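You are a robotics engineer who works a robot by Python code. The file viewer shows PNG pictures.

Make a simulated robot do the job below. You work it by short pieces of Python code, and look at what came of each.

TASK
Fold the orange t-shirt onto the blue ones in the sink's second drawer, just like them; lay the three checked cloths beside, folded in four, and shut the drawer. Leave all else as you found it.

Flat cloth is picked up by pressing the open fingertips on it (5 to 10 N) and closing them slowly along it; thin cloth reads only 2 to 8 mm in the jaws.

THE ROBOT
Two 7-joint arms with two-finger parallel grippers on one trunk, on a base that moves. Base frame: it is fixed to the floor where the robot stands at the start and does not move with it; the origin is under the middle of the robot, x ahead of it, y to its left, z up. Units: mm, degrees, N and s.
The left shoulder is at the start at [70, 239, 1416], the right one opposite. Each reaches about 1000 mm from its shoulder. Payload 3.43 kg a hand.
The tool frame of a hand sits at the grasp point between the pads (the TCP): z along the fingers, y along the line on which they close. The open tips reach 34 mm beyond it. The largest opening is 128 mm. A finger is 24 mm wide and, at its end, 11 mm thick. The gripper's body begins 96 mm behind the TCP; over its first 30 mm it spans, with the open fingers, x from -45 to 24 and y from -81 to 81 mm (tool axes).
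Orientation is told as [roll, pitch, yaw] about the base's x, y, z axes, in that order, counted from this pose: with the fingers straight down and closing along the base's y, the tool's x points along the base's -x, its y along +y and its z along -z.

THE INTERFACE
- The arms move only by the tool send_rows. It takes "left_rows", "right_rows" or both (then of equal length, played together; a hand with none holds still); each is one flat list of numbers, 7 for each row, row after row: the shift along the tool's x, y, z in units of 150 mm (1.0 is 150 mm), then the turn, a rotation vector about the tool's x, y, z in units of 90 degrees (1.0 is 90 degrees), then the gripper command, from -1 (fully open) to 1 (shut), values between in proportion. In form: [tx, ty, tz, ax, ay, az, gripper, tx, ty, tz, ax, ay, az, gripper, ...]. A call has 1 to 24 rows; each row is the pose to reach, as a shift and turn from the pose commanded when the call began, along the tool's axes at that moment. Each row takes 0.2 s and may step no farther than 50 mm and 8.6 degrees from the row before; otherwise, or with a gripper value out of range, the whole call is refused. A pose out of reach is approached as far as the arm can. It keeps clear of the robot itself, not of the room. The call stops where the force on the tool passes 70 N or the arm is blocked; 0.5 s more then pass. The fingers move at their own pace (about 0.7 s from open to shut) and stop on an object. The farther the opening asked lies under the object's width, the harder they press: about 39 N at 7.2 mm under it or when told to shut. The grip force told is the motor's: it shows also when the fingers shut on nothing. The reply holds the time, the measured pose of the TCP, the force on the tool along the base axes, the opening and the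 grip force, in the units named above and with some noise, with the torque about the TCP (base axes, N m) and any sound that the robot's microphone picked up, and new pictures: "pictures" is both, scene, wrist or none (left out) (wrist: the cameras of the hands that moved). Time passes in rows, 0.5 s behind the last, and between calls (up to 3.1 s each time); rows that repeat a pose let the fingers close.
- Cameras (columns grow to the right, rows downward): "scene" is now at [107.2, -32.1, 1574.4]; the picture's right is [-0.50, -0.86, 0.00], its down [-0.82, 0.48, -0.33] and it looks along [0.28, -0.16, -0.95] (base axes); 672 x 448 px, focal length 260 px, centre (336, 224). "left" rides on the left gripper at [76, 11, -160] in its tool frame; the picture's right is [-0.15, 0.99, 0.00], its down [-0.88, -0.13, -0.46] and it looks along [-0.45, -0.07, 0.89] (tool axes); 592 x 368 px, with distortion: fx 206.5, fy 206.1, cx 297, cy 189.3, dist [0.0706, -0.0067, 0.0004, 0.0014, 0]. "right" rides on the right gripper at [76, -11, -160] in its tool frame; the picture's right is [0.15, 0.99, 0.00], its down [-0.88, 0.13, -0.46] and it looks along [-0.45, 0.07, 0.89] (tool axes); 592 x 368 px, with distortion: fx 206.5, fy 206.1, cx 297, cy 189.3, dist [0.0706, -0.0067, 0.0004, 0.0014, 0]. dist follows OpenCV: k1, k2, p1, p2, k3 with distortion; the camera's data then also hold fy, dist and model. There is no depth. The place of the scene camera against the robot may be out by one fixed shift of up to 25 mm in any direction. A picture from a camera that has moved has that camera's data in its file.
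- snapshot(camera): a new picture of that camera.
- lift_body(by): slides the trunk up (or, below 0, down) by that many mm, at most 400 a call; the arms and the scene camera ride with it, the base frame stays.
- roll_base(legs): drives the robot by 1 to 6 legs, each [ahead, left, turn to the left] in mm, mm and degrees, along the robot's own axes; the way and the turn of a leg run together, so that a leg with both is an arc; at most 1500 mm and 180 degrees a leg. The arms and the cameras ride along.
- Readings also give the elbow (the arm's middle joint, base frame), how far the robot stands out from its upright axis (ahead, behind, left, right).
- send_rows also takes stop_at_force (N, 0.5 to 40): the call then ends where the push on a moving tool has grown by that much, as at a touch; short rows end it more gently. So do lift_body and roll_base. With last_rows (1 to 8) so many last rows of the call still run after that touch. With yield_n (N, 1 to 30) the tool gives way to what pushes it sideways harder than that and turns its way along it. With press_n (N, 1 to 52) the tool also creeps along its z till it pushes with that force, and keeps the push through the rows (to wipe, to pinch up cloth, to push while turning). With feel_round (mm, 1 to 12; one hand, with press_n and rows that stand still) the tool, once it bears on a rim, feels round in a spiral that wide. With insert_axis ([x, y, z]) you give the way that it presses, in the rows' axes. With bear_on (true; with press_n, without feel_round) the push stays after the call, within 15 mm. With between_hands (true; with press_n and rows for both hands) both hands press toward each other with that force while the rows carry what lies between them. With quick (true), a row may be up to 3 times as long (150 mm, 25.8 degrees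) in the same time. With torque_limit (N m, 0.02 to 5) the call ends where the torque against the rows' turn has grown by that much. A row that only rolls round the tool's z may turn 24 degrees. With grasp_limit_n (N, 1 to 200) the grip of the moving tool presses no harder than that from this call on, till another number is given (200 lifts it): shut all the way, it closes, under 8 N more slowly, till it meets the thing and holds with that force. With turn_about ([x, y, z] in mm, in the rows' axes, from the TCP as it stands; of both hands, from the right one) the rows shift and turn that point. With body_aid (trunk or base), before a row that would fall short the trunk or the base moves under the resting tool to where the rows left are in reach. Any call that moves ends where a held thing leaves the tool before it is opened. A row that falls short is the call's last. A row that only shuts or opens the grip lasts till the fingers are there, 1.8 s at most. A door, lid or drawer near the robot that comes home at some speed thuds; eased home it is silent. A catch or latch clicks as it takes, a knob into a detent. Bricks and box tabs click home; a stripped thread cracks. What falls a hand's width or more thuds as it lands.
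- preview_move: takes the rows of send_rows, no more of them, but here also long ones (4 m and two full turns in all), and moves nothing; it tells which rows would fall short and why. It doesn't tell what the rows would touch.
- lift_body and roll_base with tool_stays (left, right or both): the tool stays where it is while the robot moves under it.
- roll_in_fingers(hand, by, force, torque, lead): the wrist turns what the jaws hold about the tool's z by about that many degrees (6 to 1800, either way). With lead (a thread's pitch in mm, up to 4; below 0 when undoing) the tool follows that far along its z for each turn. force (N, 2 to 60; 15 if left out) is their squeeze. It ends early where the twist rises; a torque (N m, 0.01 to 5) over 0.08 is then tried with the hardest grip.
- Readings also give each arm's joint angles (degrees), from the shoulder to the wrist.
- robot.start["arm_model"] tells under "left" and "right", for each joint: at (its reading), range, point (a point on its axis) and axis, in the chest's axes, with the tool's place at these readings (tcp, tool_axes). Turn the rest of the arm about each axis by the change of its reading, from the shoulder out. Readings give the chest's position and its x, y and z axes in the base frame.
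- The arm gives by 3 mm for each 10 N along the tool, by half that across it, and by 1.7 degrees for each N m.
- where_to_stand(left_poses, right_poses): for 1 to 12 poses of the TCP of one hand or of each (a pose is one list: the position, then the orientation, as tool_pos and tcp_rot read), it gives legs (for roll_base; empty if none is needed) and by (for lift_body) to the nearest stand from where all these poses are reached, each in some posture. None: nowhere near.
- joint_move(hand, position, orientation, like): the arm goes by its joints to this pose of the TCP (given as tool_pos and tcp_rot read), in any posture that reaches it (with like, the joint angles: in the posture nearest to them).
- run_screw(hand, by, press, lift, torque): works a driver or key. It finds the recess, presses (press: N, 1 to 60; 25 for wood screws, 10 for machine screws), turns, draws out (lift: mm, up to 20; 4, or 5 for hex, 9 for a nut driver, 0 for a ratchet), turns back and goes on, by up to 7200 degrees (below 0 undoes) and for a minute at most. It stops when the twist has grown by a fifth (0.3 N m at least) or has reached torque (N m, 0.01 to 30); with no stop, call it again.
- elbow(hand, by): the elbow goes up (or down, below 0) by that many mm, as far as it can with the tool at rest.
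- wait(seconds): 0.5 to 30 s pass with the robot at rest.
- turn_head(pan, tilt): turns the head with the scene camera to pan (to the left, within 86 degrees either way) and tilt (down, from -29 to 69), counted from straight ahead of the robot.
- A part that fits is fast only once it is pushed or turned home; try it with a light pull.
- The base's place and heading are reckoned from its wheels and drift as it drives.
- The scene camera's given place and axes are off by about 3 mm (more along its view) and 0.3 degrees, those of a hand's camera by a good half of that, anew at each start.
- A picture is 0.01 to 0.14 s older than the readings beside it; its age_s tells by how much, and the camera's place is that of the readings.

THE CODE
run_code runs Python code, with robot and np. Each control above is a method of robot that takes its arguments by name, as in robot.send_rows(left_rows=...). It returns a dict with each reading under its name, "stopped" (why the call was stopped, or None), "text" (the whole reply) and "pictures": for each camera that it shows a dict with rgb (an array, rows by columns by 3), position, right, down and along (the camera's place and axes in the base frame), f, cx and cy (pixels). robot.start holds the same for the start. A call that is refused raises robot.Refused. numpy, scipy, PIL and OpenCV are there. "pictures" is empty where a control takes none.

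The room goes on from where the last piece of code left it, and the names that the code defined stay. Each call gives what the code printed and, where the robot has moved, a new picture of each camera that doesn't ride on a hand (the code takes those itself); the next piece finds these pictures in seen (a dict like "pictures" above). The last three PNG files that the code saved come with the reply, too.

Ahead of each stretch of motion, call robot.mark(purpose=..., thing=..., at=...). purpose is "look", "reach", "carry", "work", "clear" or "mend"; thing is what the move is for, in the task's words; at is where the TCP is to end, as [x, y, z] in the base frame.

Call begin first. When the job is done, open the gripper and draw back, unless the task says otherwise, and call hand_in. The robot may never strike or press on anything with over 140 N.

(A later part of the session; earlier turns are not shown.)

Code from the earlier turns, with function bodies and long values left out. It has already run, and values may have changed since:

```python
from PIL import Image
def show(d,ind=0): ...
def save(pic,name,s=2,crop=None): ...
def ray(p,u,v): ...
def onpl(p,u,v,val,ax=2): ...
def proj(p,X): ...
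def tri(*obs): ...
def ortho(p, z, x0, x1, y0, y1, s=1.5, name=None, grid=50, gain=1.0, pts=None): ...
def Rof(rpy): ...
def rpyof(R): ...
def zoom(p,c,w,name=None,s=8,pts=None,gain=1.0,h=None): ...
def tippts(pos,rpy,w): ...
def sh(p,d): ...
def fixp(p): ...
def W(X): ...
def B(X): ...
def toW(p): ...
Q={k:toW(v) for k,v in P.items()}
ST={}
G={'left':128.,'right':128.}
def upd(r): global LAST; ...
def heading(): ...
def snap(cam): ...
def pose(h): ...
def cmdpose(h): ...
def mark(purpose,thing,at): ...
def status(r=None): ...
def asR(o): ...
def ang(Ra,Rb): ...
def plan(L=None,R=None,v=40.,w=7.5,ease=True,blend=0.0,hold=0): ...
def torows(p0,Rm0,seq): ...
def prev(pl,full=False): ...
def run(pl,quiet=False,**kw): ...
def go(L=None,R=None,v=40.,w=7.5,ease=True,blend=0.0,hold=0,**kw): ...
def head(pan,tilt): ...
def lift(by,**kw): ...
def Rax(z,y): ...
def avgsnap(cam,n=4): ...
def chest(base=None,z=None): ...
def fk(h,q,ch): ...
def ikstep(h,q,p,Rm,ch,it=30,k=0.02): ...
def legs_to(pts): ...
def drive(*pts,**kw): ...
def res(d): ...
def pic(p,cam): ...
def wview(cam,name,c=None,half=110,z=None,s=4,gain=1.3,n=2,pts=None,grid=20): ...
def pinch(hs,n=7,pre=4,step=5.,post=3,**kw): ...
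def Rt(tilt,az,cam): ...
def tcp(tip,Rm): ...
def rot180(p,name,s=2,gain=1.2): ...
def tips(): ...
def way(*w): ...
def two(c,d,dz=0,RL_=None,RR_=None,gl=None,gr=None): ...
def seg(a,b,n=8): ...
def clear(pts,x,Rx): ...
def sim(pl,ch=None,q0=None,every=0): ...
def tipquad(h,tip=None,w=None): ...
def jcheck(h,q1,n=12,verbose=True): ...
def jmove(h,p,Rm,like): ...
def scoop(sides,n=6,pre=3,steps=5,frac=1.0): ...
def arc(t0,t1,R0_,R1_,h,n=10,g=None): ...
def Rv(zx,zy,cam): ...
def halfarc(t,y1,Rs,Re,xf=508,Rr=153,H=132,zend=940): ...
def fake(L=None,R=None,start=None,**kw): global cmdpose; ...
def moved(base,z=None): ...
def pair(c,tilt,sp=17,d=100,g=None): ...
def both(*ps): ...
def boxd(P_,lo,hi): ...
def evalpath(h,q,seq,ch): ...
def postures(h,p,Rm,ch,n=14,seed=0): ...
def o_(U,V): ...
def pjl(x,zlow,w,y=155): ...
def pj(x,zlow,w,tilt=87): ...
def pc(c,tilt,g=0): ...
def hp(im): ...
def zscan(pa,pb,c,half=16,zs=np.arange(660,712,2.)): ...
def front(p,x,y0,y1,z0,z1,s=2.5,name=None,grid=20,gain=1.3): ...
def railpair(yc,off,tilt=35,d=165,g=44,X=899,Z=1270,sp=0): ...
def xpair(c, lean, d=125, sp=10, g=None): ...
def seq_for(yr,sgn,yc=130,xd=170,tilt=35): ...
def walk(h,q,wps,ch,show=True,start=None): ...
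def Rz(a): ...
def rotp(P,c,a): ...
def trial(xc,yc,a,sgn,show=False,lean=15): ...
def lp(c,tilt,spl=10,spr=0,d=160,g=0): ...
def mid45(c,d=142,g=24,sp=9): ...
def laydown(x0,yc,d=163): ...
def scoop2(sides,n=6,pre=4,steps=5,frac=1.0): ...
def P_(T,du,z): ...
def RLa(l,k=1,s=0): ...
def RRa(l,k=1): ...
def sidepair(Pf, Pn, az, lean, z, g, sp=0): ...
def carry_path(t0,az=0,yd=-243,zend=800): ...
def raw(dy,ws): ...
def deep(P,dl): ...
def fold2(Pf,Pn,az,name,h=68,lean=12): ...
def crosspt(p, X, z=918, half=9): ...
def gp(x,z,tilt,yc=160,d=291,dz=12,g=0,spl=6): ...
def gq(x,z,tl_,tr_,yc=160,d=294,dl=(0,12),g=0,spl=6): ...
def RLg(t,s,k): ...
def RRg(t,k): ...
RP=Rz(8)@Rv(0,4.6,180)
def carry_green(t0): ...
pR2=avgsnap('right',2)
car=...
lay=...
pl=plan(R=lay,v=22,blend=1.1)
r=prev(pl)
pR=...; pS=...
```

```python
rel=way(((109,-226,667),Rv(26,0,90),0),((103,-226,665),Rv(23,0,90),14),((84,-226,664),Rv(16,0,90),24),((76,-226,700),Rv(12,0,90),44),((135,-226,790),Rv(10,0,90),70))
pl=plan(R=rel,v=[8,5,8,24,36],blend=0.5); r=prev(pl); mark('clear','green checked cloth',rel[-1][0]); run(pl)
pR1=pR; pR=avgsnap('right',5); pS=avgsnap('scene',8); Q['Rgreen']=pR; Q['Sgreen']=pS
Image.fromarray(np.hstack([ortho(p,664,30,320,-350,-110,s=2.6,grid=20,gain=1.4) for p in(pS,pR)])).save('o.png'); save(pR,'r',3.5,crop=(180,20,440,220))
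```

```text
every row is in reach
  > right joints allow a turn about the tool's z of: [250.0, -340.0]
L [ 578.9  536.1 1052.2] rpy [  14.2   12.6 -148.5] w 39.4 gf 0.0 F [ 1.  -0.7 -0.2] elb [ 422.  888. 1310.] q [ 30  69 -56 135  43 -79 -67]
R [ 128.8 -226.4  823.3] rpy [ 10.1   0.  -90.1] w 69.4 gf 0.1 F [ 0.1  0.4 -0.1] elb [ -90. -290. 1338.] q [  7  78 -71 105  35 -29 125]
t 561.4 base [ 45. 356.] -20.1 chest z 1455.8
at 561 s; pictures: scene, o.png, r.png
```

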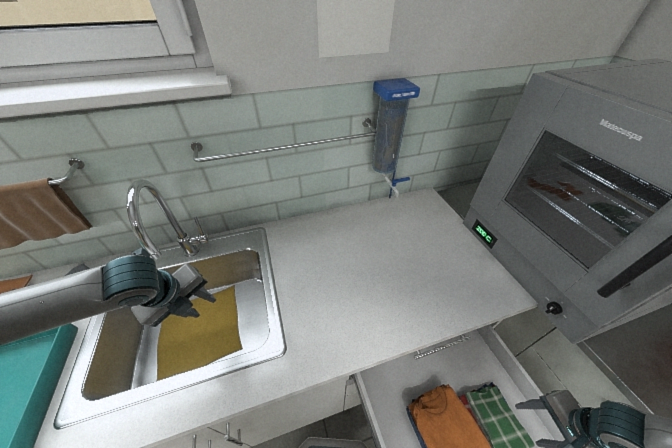

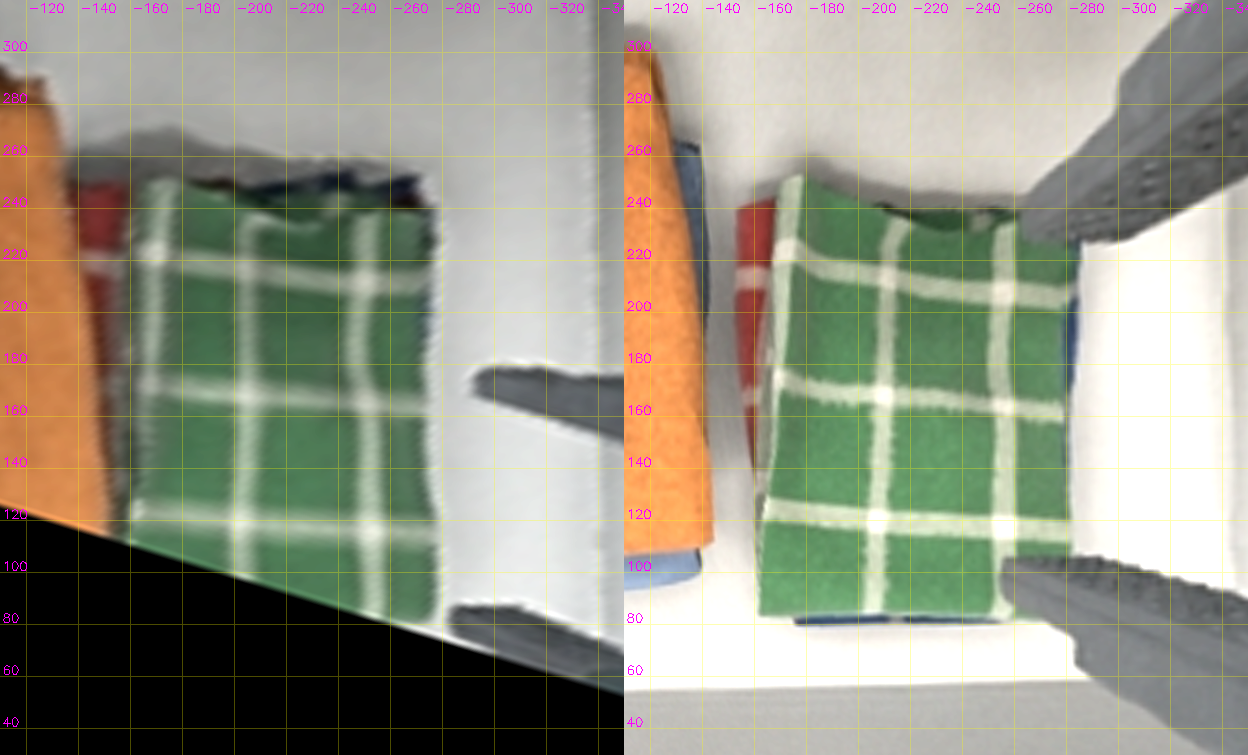

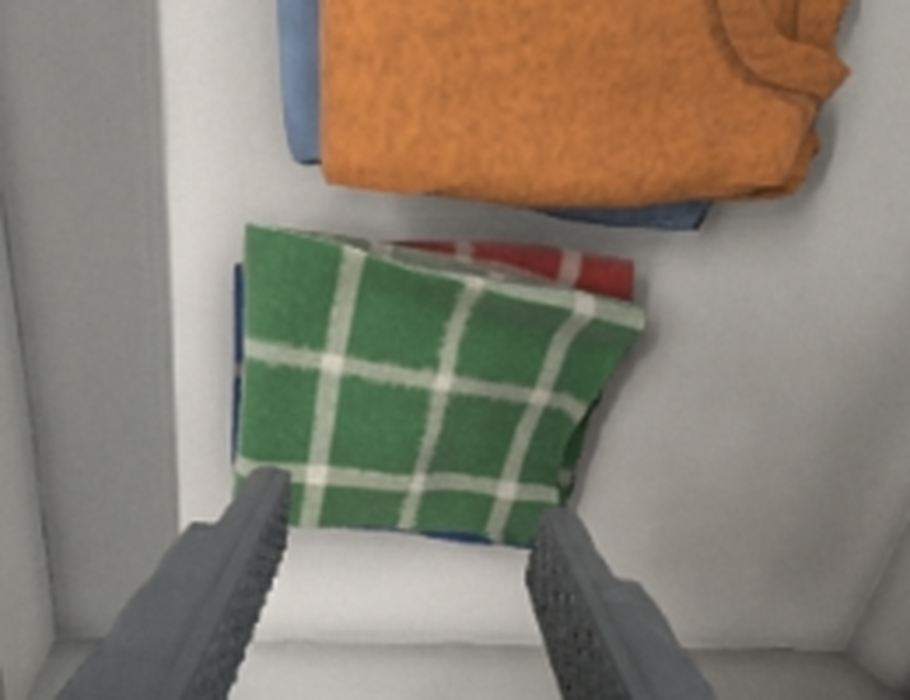

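```python
for nm,a,b,c in [('farL',(224,-173),(223,-170),(221,-173)),('farM',(215,-211),(217,-205),(200,-208)),('farR',(207,-256),(211,-249),(193,-250)),('midL',(174,-170),(172,-168),(175,-172)),('midM',(167,-209),(168,-205),(163,-209)),('midR',(164,-255),(165,-249),None),('nearM',(120,-207),(118,-203),None),('nearR',(117,-256),(116,-252),None)]:
    obs=[(pR,*crosspt(pR,a,664,7)),(pS,*crosspt(pS,b,664,7))]
    print(nm,tri(*obs), tri(obs[0],(pR1,*crosspt(pR1,c,668,7))) if c else '')
print(tri((pR,363.5,110),(pR1,400.5,120)))
```

```text
farL (array([ 223.4, -171.5,  662.2]), [array([-0.3, -0.5]), array([ 0.1, -0.3])]) (array([ 224.1, -172.2,  662.3]), [array([-0. ,  0.1]), array([ 0.1, -0.1])])
farM (array([ 218.1, -213.2,  647.9]), [array([-0.4, -0.6]), array([ 0.1, -0.4])]) (array([ 217.3, -213.3,  652.2]), [array([-0.,  0.]), array([ 0., -0.])])
farR (array([ 212.6, -259.9,  649. ]), [array([-0.3, -0.6]), array([ 0.2, -0.3])]) (array([ 213.1, -260.9,  649.6]), [array([-0.,  0.]), array([ 0. , -0.1])])
midL (array([ 173.5, -168.9,  663.5]), [array([-0.7, -0.7]), array([ 0. , -0.6])]) (array([ 173. , -170.2,  669.9]), [array([-0.2,  0.7]), array([ 0.3, -0.9])])
midM (array([ 169.1, -210.4,  655. ]), [array([-0.6, -0.7]), array([ 0.1, -0.5])]) (array([ 167.8, -210.5,  664.2]), [array([-0.2,  0.5]), array([ 0.3, -0.7])])
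midR (array([ 165.4, -259.5,  651.5]), [array([-0.4, -0.6]), array([ 0.1, -0.4])]) 
nearM (array([ 119.7, -208.5,  653. ]), [array([-0.6, -0.4]), array([-0.1, -0.5])]) 
nearR (array([ 116.8, -257.9,  656.5]), [array([-0.7, -0.6]), array([-0. , -0.6])]) 
(array([ 253.6, -173.2,  660.1]), [array([ 0.1, -0.3]), array([-0.1,  0.4])])
at 561 s; pictures: none, as the robot has not moved
```

```python
RD=Rv(35,0,180)
w1=way(((20,-190,805),Rv(16,0,125),30),((-110,-135,780),Rv(27,0,165),0),((-150,-116,700),RD,0),((-140,-116,645),RD,0))
pl=plan(R=w1,v=34,blend=1.0); q1=sim(pl,every=3); r=prev(pl)
push=fake(R=way(((-94,-116,636),RD,0),((356,-110,636),RD,0),((250,-110,660),RD,0)),start={'right':w1[-1][:2]},v=30); sim(push,q0=q1,every=4)
```

```text
r 0 [ 117. -223.  825.] err 0 0 elb [ -95. -289. 1342.] sw 520 [  5  79 -71 106  32 -27 125]
r 3 [  43. -200.  834.] err 0 0 elb [-121. -288. 1371.] sw 500 [-11  83 -68 109  -5 -22 137]
r 6 [ -30. -174.  830.] err 0 0 elb [-143. -278. 1371.] sw 508 [-27  82 -65 108 -49 -26 155]
r 9 [-102. -144.  815.] err 0 0 elb [-174. -257. 1345.] sw 546 [-35  77 -67 100 -78 -37 157]
r 12 [-156. -122.  751.] err 0 0 elb [-211. -199. 1271.] sw 636 [ -35   63  -70   79 -100  -46  158]
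r 15 [-160. -116.  673.] err 0 0 elb [-202. -141. 1190.] sw 708 [ -28   51  -75   56 -111  -49  168]
  max err 0 clear {}
every row is in reach
r 0 [-147. -116.  670.] err 0 0 elb [-199. -144. 1190.] sw 704 [ -27   51  -75   57 -110  -47  167]
r 4 [ -35. -115.  664.] err 0 0 elb [-176. -164. 1192.] sw 669 [ -23   53  -67   69 -104  -33  156]
r 8 [  81. -113.  664.] err 0 0 elb [-151. -166. 1177.] sw 643 [-18  51 -58  77 -89 -19 137]
r 12 [ 198. -112.  664.] err 0 0 elb [ -88. -175. 1153.] sw 639 [ -5  49 -63  78 -55 -16 107]
r 16 [ 314. -110.  664.] err 0 0 elb [  10. -184. 1141.] sw 655 [ 14  45 -79  73 -33 -18  95]
r 20 [ 245. -110.  685.] err 0 0 elb [ -48. -199. 1164.] sw 623 [  5  51 -74  82 -41 -20  99]
r 21 [ 230. -110.  688.] err 0 0 elb [ -59. -200. 1168.] sw 618 [  3  52 -73  83 -43 -20 100]
  max err 0 clear {'counter': 50}
at 561 s; pictures: scene
```

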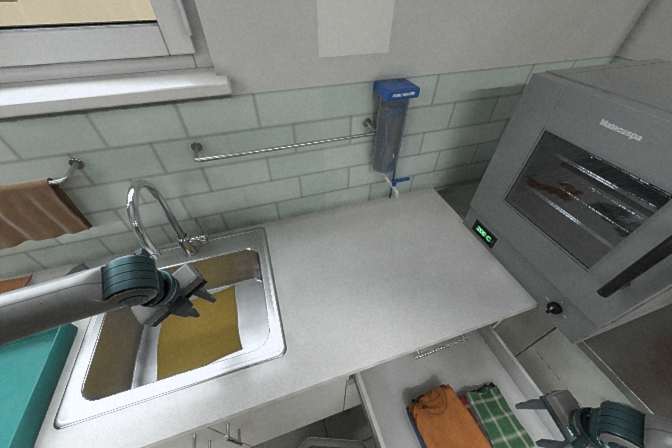

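```python
mark('reach','second drawer',w1[-1][0]); run(pl)
pR=avgsnap('right',4); Q['Rh']=pR
zoom(pR,(296,150),330,'r',s=3.4,gain=1.3,h=240,pts=[[-88,y,659] for y in range(-220,0,20)]+[[-52,y,z] for y in(-250,-116,0) for z in(590,732)])
```

```text
> right joints allow a turn about the tool's z of: [0.0, -360.0]
L [ 578.7  536.7 1052.2] rpy [  14.2   12.6 -148.5] w 39.4 gf 0.1 F [ 1.1 -0.6 -0.1] elb [ 423.  887. 1309.] q [ 30  69 -56 135  43 -79 -67]
R [-157.9 -114.   673.5] rpy [  0.2 -35.2  -0.2] w 0.0 gf 29.6 F [1.2 0.1 0.5] elb [-202. -143. 1190.] q [ -28   51  -76   56 -110  -50  167]
t 565.3 base [ 45. 356.] -20.1 chest z 1455.3
at 565 s; pictures: scene, r.png
```

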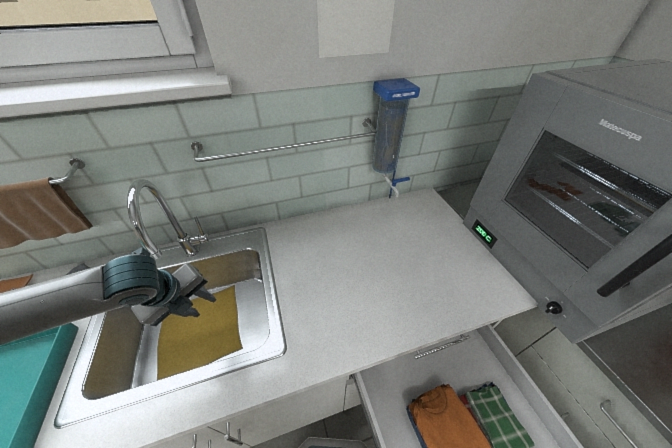

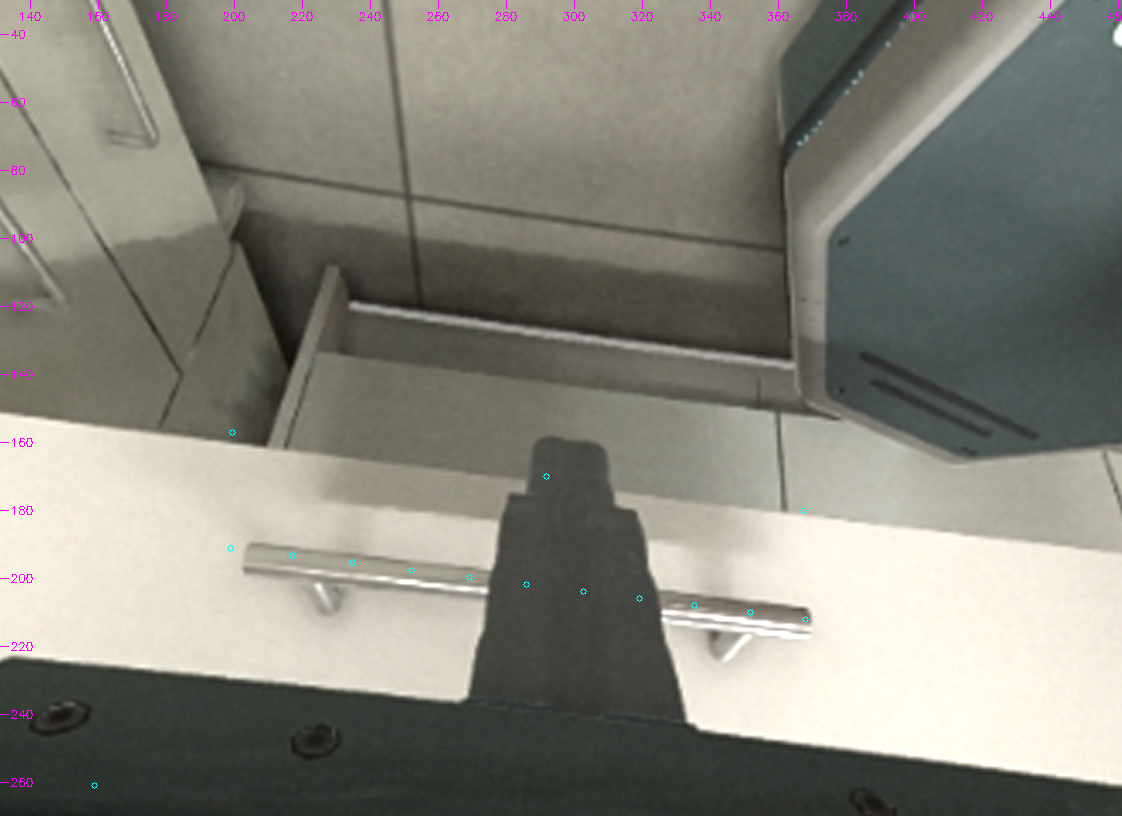

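```python
status()
print(tips.__doc__)
```

```text
L [ 578.7  536.7 1052.2] rpy [  14.2   12.6 -148.5] w 39.4 gf 0.1 F [ 1.1 -0.6 -0.1] elb [ 423.  887. 1309.] q [ 30  69 -56 135  43 -79 -67]
R [-157.9 -114.   673.5] rpy [  0.2 -35.2  -0.2] w 0.0 gf 29.6 F [1.2 0.1 0.5] elb [-202. -143. 1190.] q [ -28   51  -76   56 -110  -50  167]
t 565.3 base [ 45. 356.] -20.1 chest z 1455.3
None
at 565 s; pictures: none, as the robot has not moved
```

```python
RD=Rv(35,0,180)
p=snap('scene'); save(p,'s.png',2)
p=snap('right'); save(p,'r.png',2)
pl=plan(R=way(((-94,-116,636),RD,0),((325,-110,636),RD,0)),v=[12,22])
print(len(pl['right']))
r=prev(pl)
```

```text
24
every row is in reach
at 565 s; pictures: scene, s.png.png, r.png.png
```

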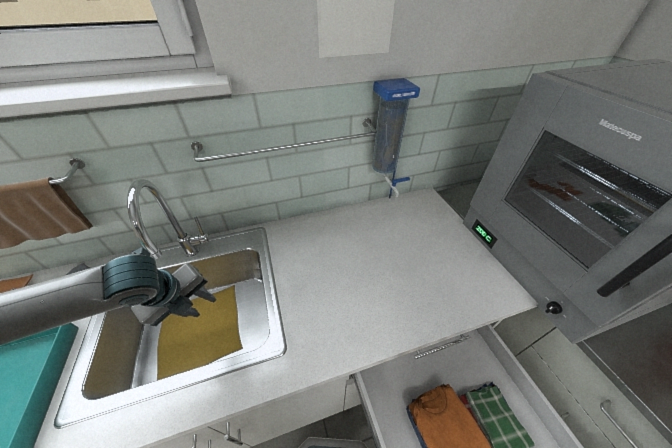

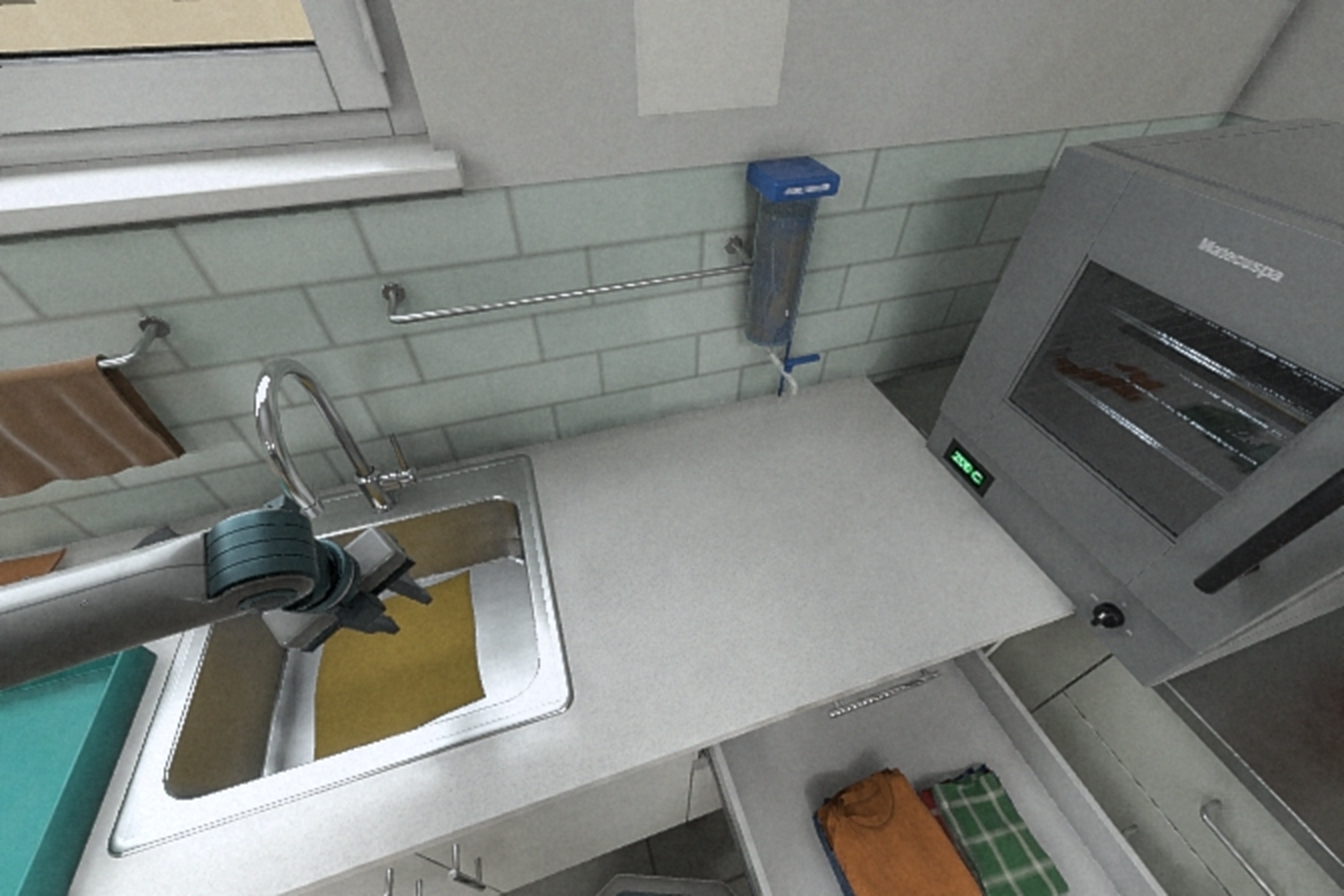

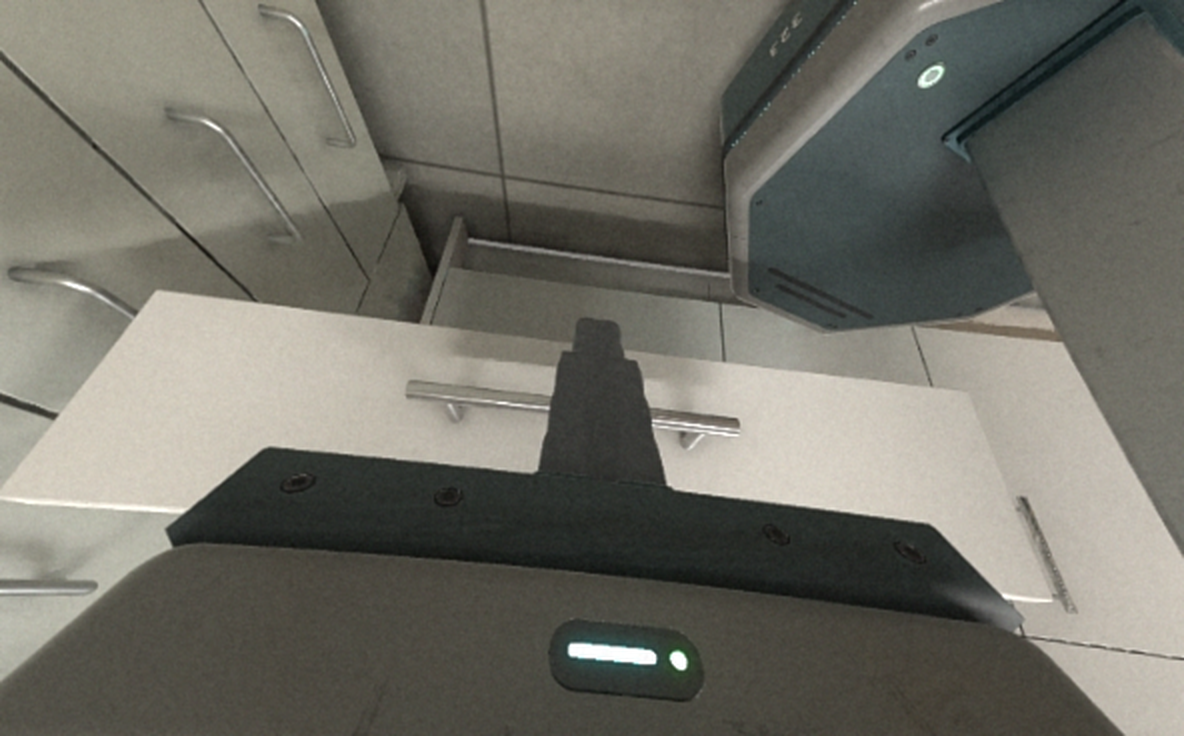

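```python
mark('work','second drawer',tcp((355,-110,636),RD))
pl=plan(R=way(((-94,-116,636),RD,0),((325,-110,636),RD,0)),v=[12,22])
r=run(pl,pictures='wrist')
print(tips()[1].round(1))
save(r['pictures']['right'],'r',2)
```

```text
> right joints allow a turn about the tool's z of: [260.0, -320.0]
L [ 578.8  536.6 1052. ] rpy [  14.2   12.6 -148.5] w 39.4 gf 0.0 F [-0.  -0.7 -0.4] elb [ 422.  888. 1310.] q [ 30  69 -56 136  43 -79 -67]
R [ 303.2 -110.8  660.7] rpy [  0.1 -34.7  -0. ] w 0.0 gf 30.2 F [-2.5  0.7 -5.9] elb [  10. -189. 1144.] q [ 14  46 -82  74 -38 -19 101]
t 570.7 base [ 45. 356.] -20.1 chest z 1455.0
[ 322.6 -110.7  632.7]
at 571 s; pictures: scene, r.png
```

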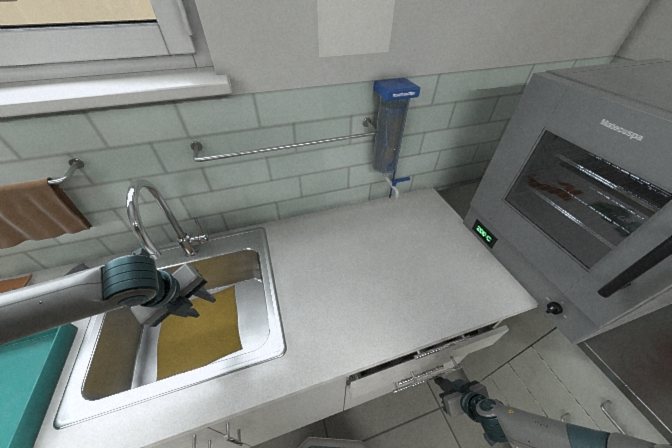

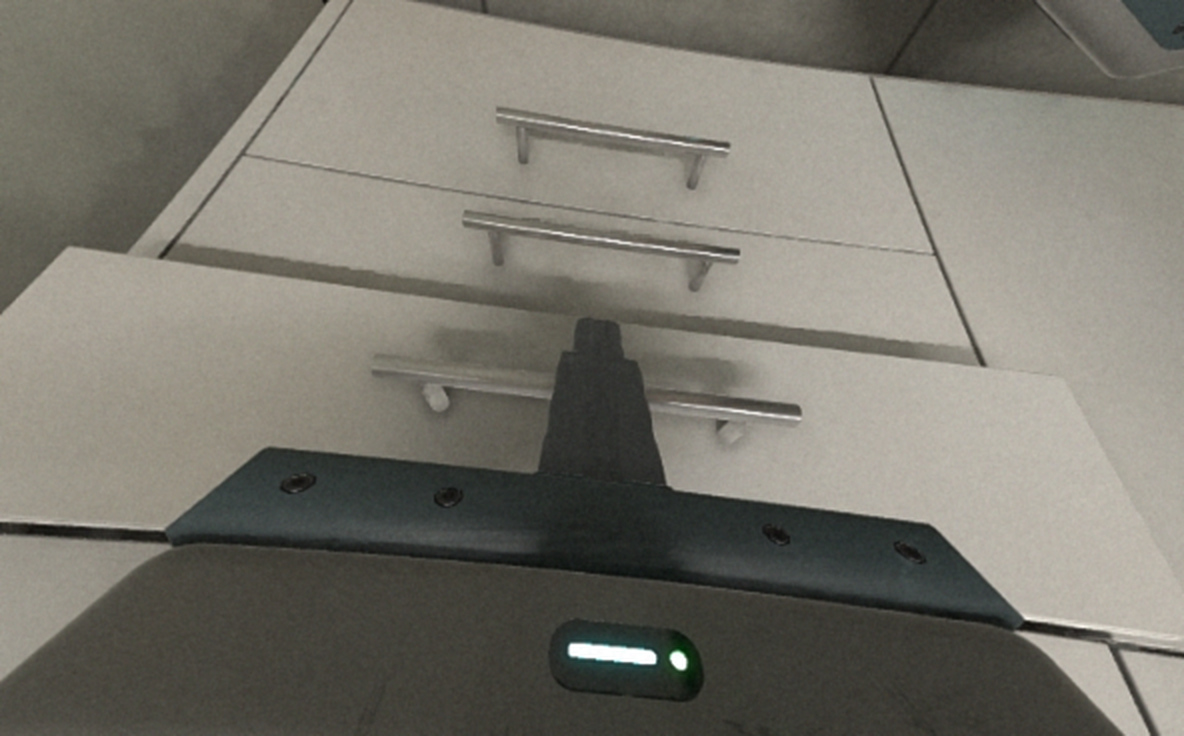

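```python
pl=plan(R=way(((368,-110,636),RD,0)),v=4.5,ease=False)
print(len(pl['right']))
r=run(pl,stop_at_force=14,pictures='wrist')
print(tips()[1].round(1))
save(r['pictures']['right'],'r',2)
```

```text
11
  > right joints allow a turn about the tool's z of: [250.0, -320.0]
  > heard: click
L [ 578.5  536.5 1052.1] rpy [  14.2   12.6 -148.5] w 39.4 gf 0.1 F [ 0.2 -0.4 -0.4] elb [ 422.  888. 1310.] q [ 30  69 -56 135  43 -79 -67]
R [ 343.2 -110.8  663.1] rpy [  0.1 -34.6   0.1] w 0.0 gf 30.3 F [-11.2   0.6  -1.2] elb [  43. -189. 1143.] q [ 20  44 -86  72 -30 -18  97]
t 573.5 base [ 45. 356.] -20.1 chest z 1455.1
[ 362.5 -110.8  635.1]
at 574 s; pictures: scene, r.png
```

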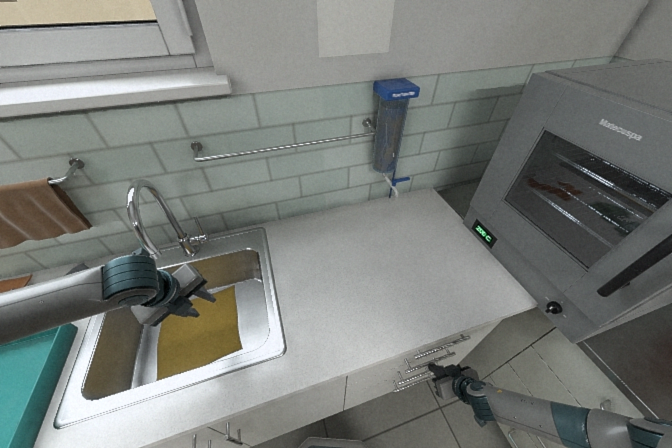

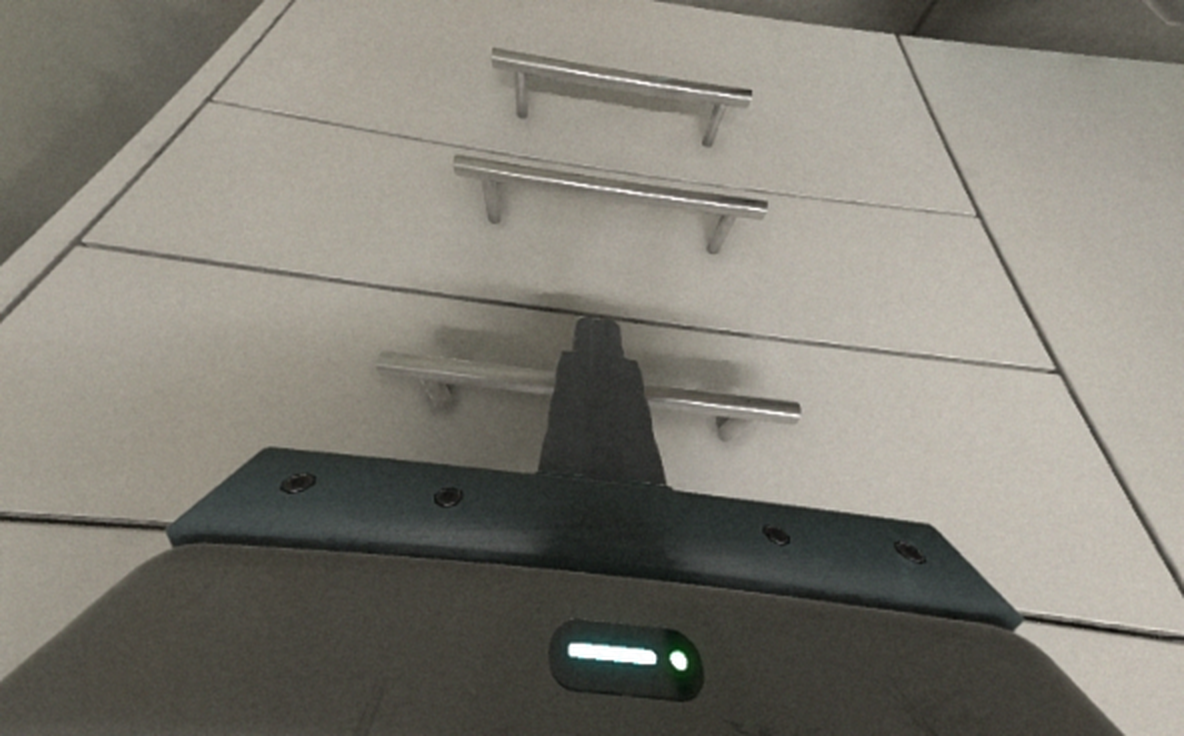

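```python
mark('clear','second drawer',tcp((190,-110,690),RD))
pL,RL=cmdpose('left')
pl=plan(R=way(((320,-110,640),RD,0),((190,-110,690),RD,110)),L=[(pL,RL,G['left']),(pL,RL,110)],v=[25,35],blend=0.6)
r0=prev(pl)
if 'every row is in reach' in r0['text']:
    r=run(pl,pictures='wrist')
    save(r['pictures']['right'],'r',2)
    save(r['pictures']['left'],'l',2)
    print([t.round() for t in tips()])
```

```text
every row is in reach
  > left joints allow a turn about the tool's z of: [110.0, -290.0]
  > right joints allow a turn about the tool's z of: [250.0, -310.0]
L [ 579.6  537.4 1052.5] rpy [  14.1   12.4 -148.5] w 110.2 gf 0.1 F [-0.1 -0.7  0.7] elb [ 422.  888. 1311.] q [ 30  69 -56 135  44 -78 -67]
R [ 174.8 -108.4  718. ] rpy [ -0.  -35.8  -0.5] w 109.8 gf 0.0 F [1.6 0.2 0.2] elb [ -92. -220. 1202.] q [ -2  58 -74  91 -52 -26 110]
t 576.3 base [ 45. 356.] -20.1 chest z 1455.2
[array([ 590.,  534., 1020.]), array([ 195., -109.,  690.])]
at 576 s; pictures: scene, r.png, l.png
```

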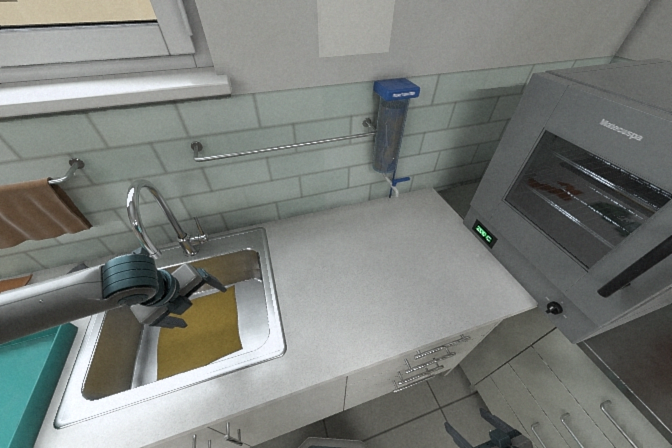

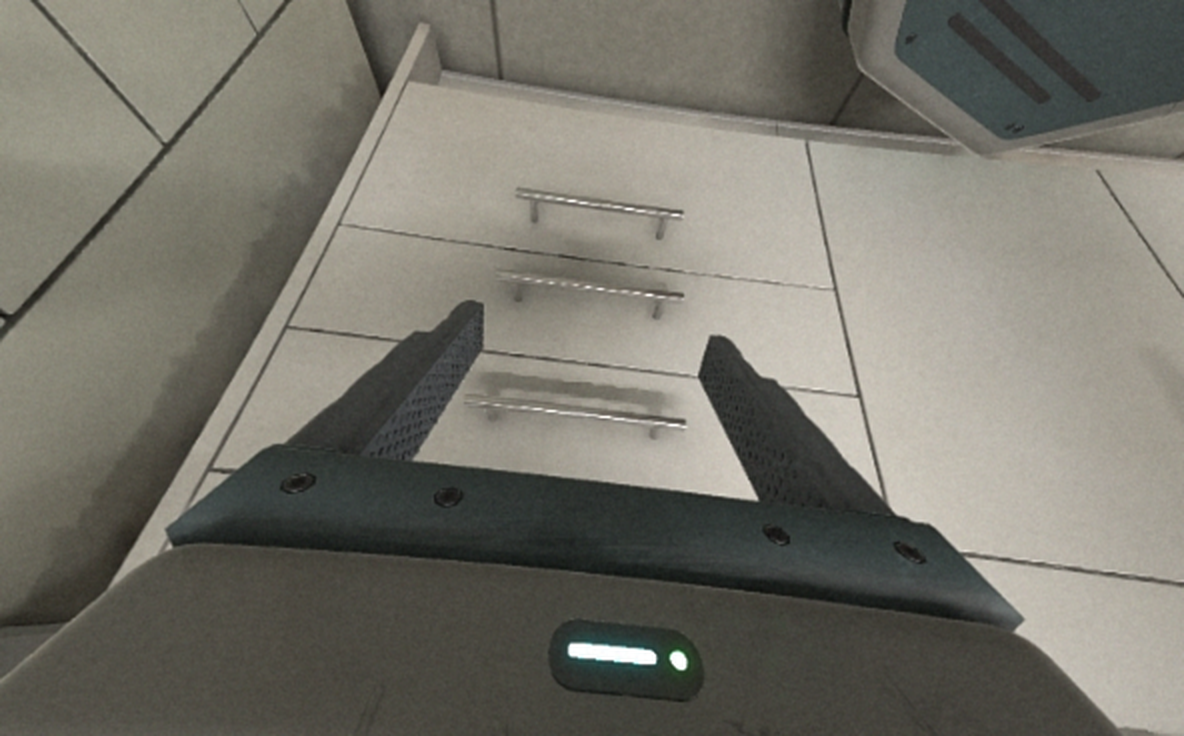

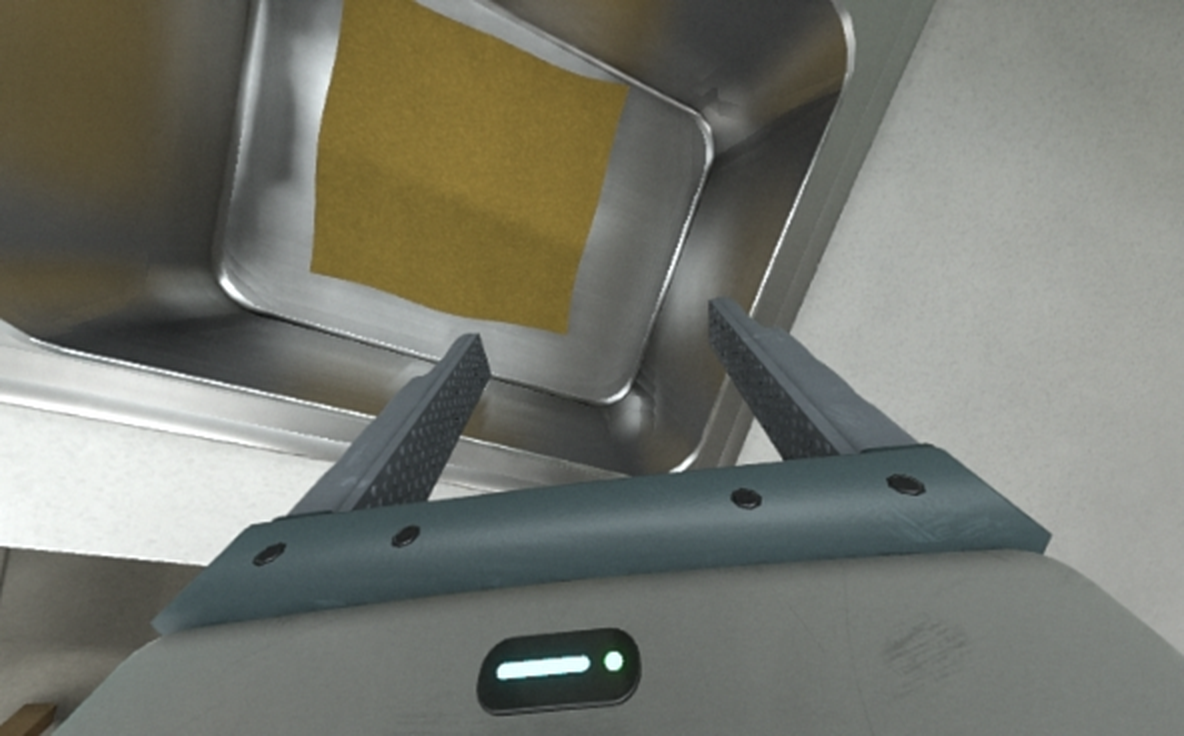

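Request:
hand_in()

```text
Handed in.
```

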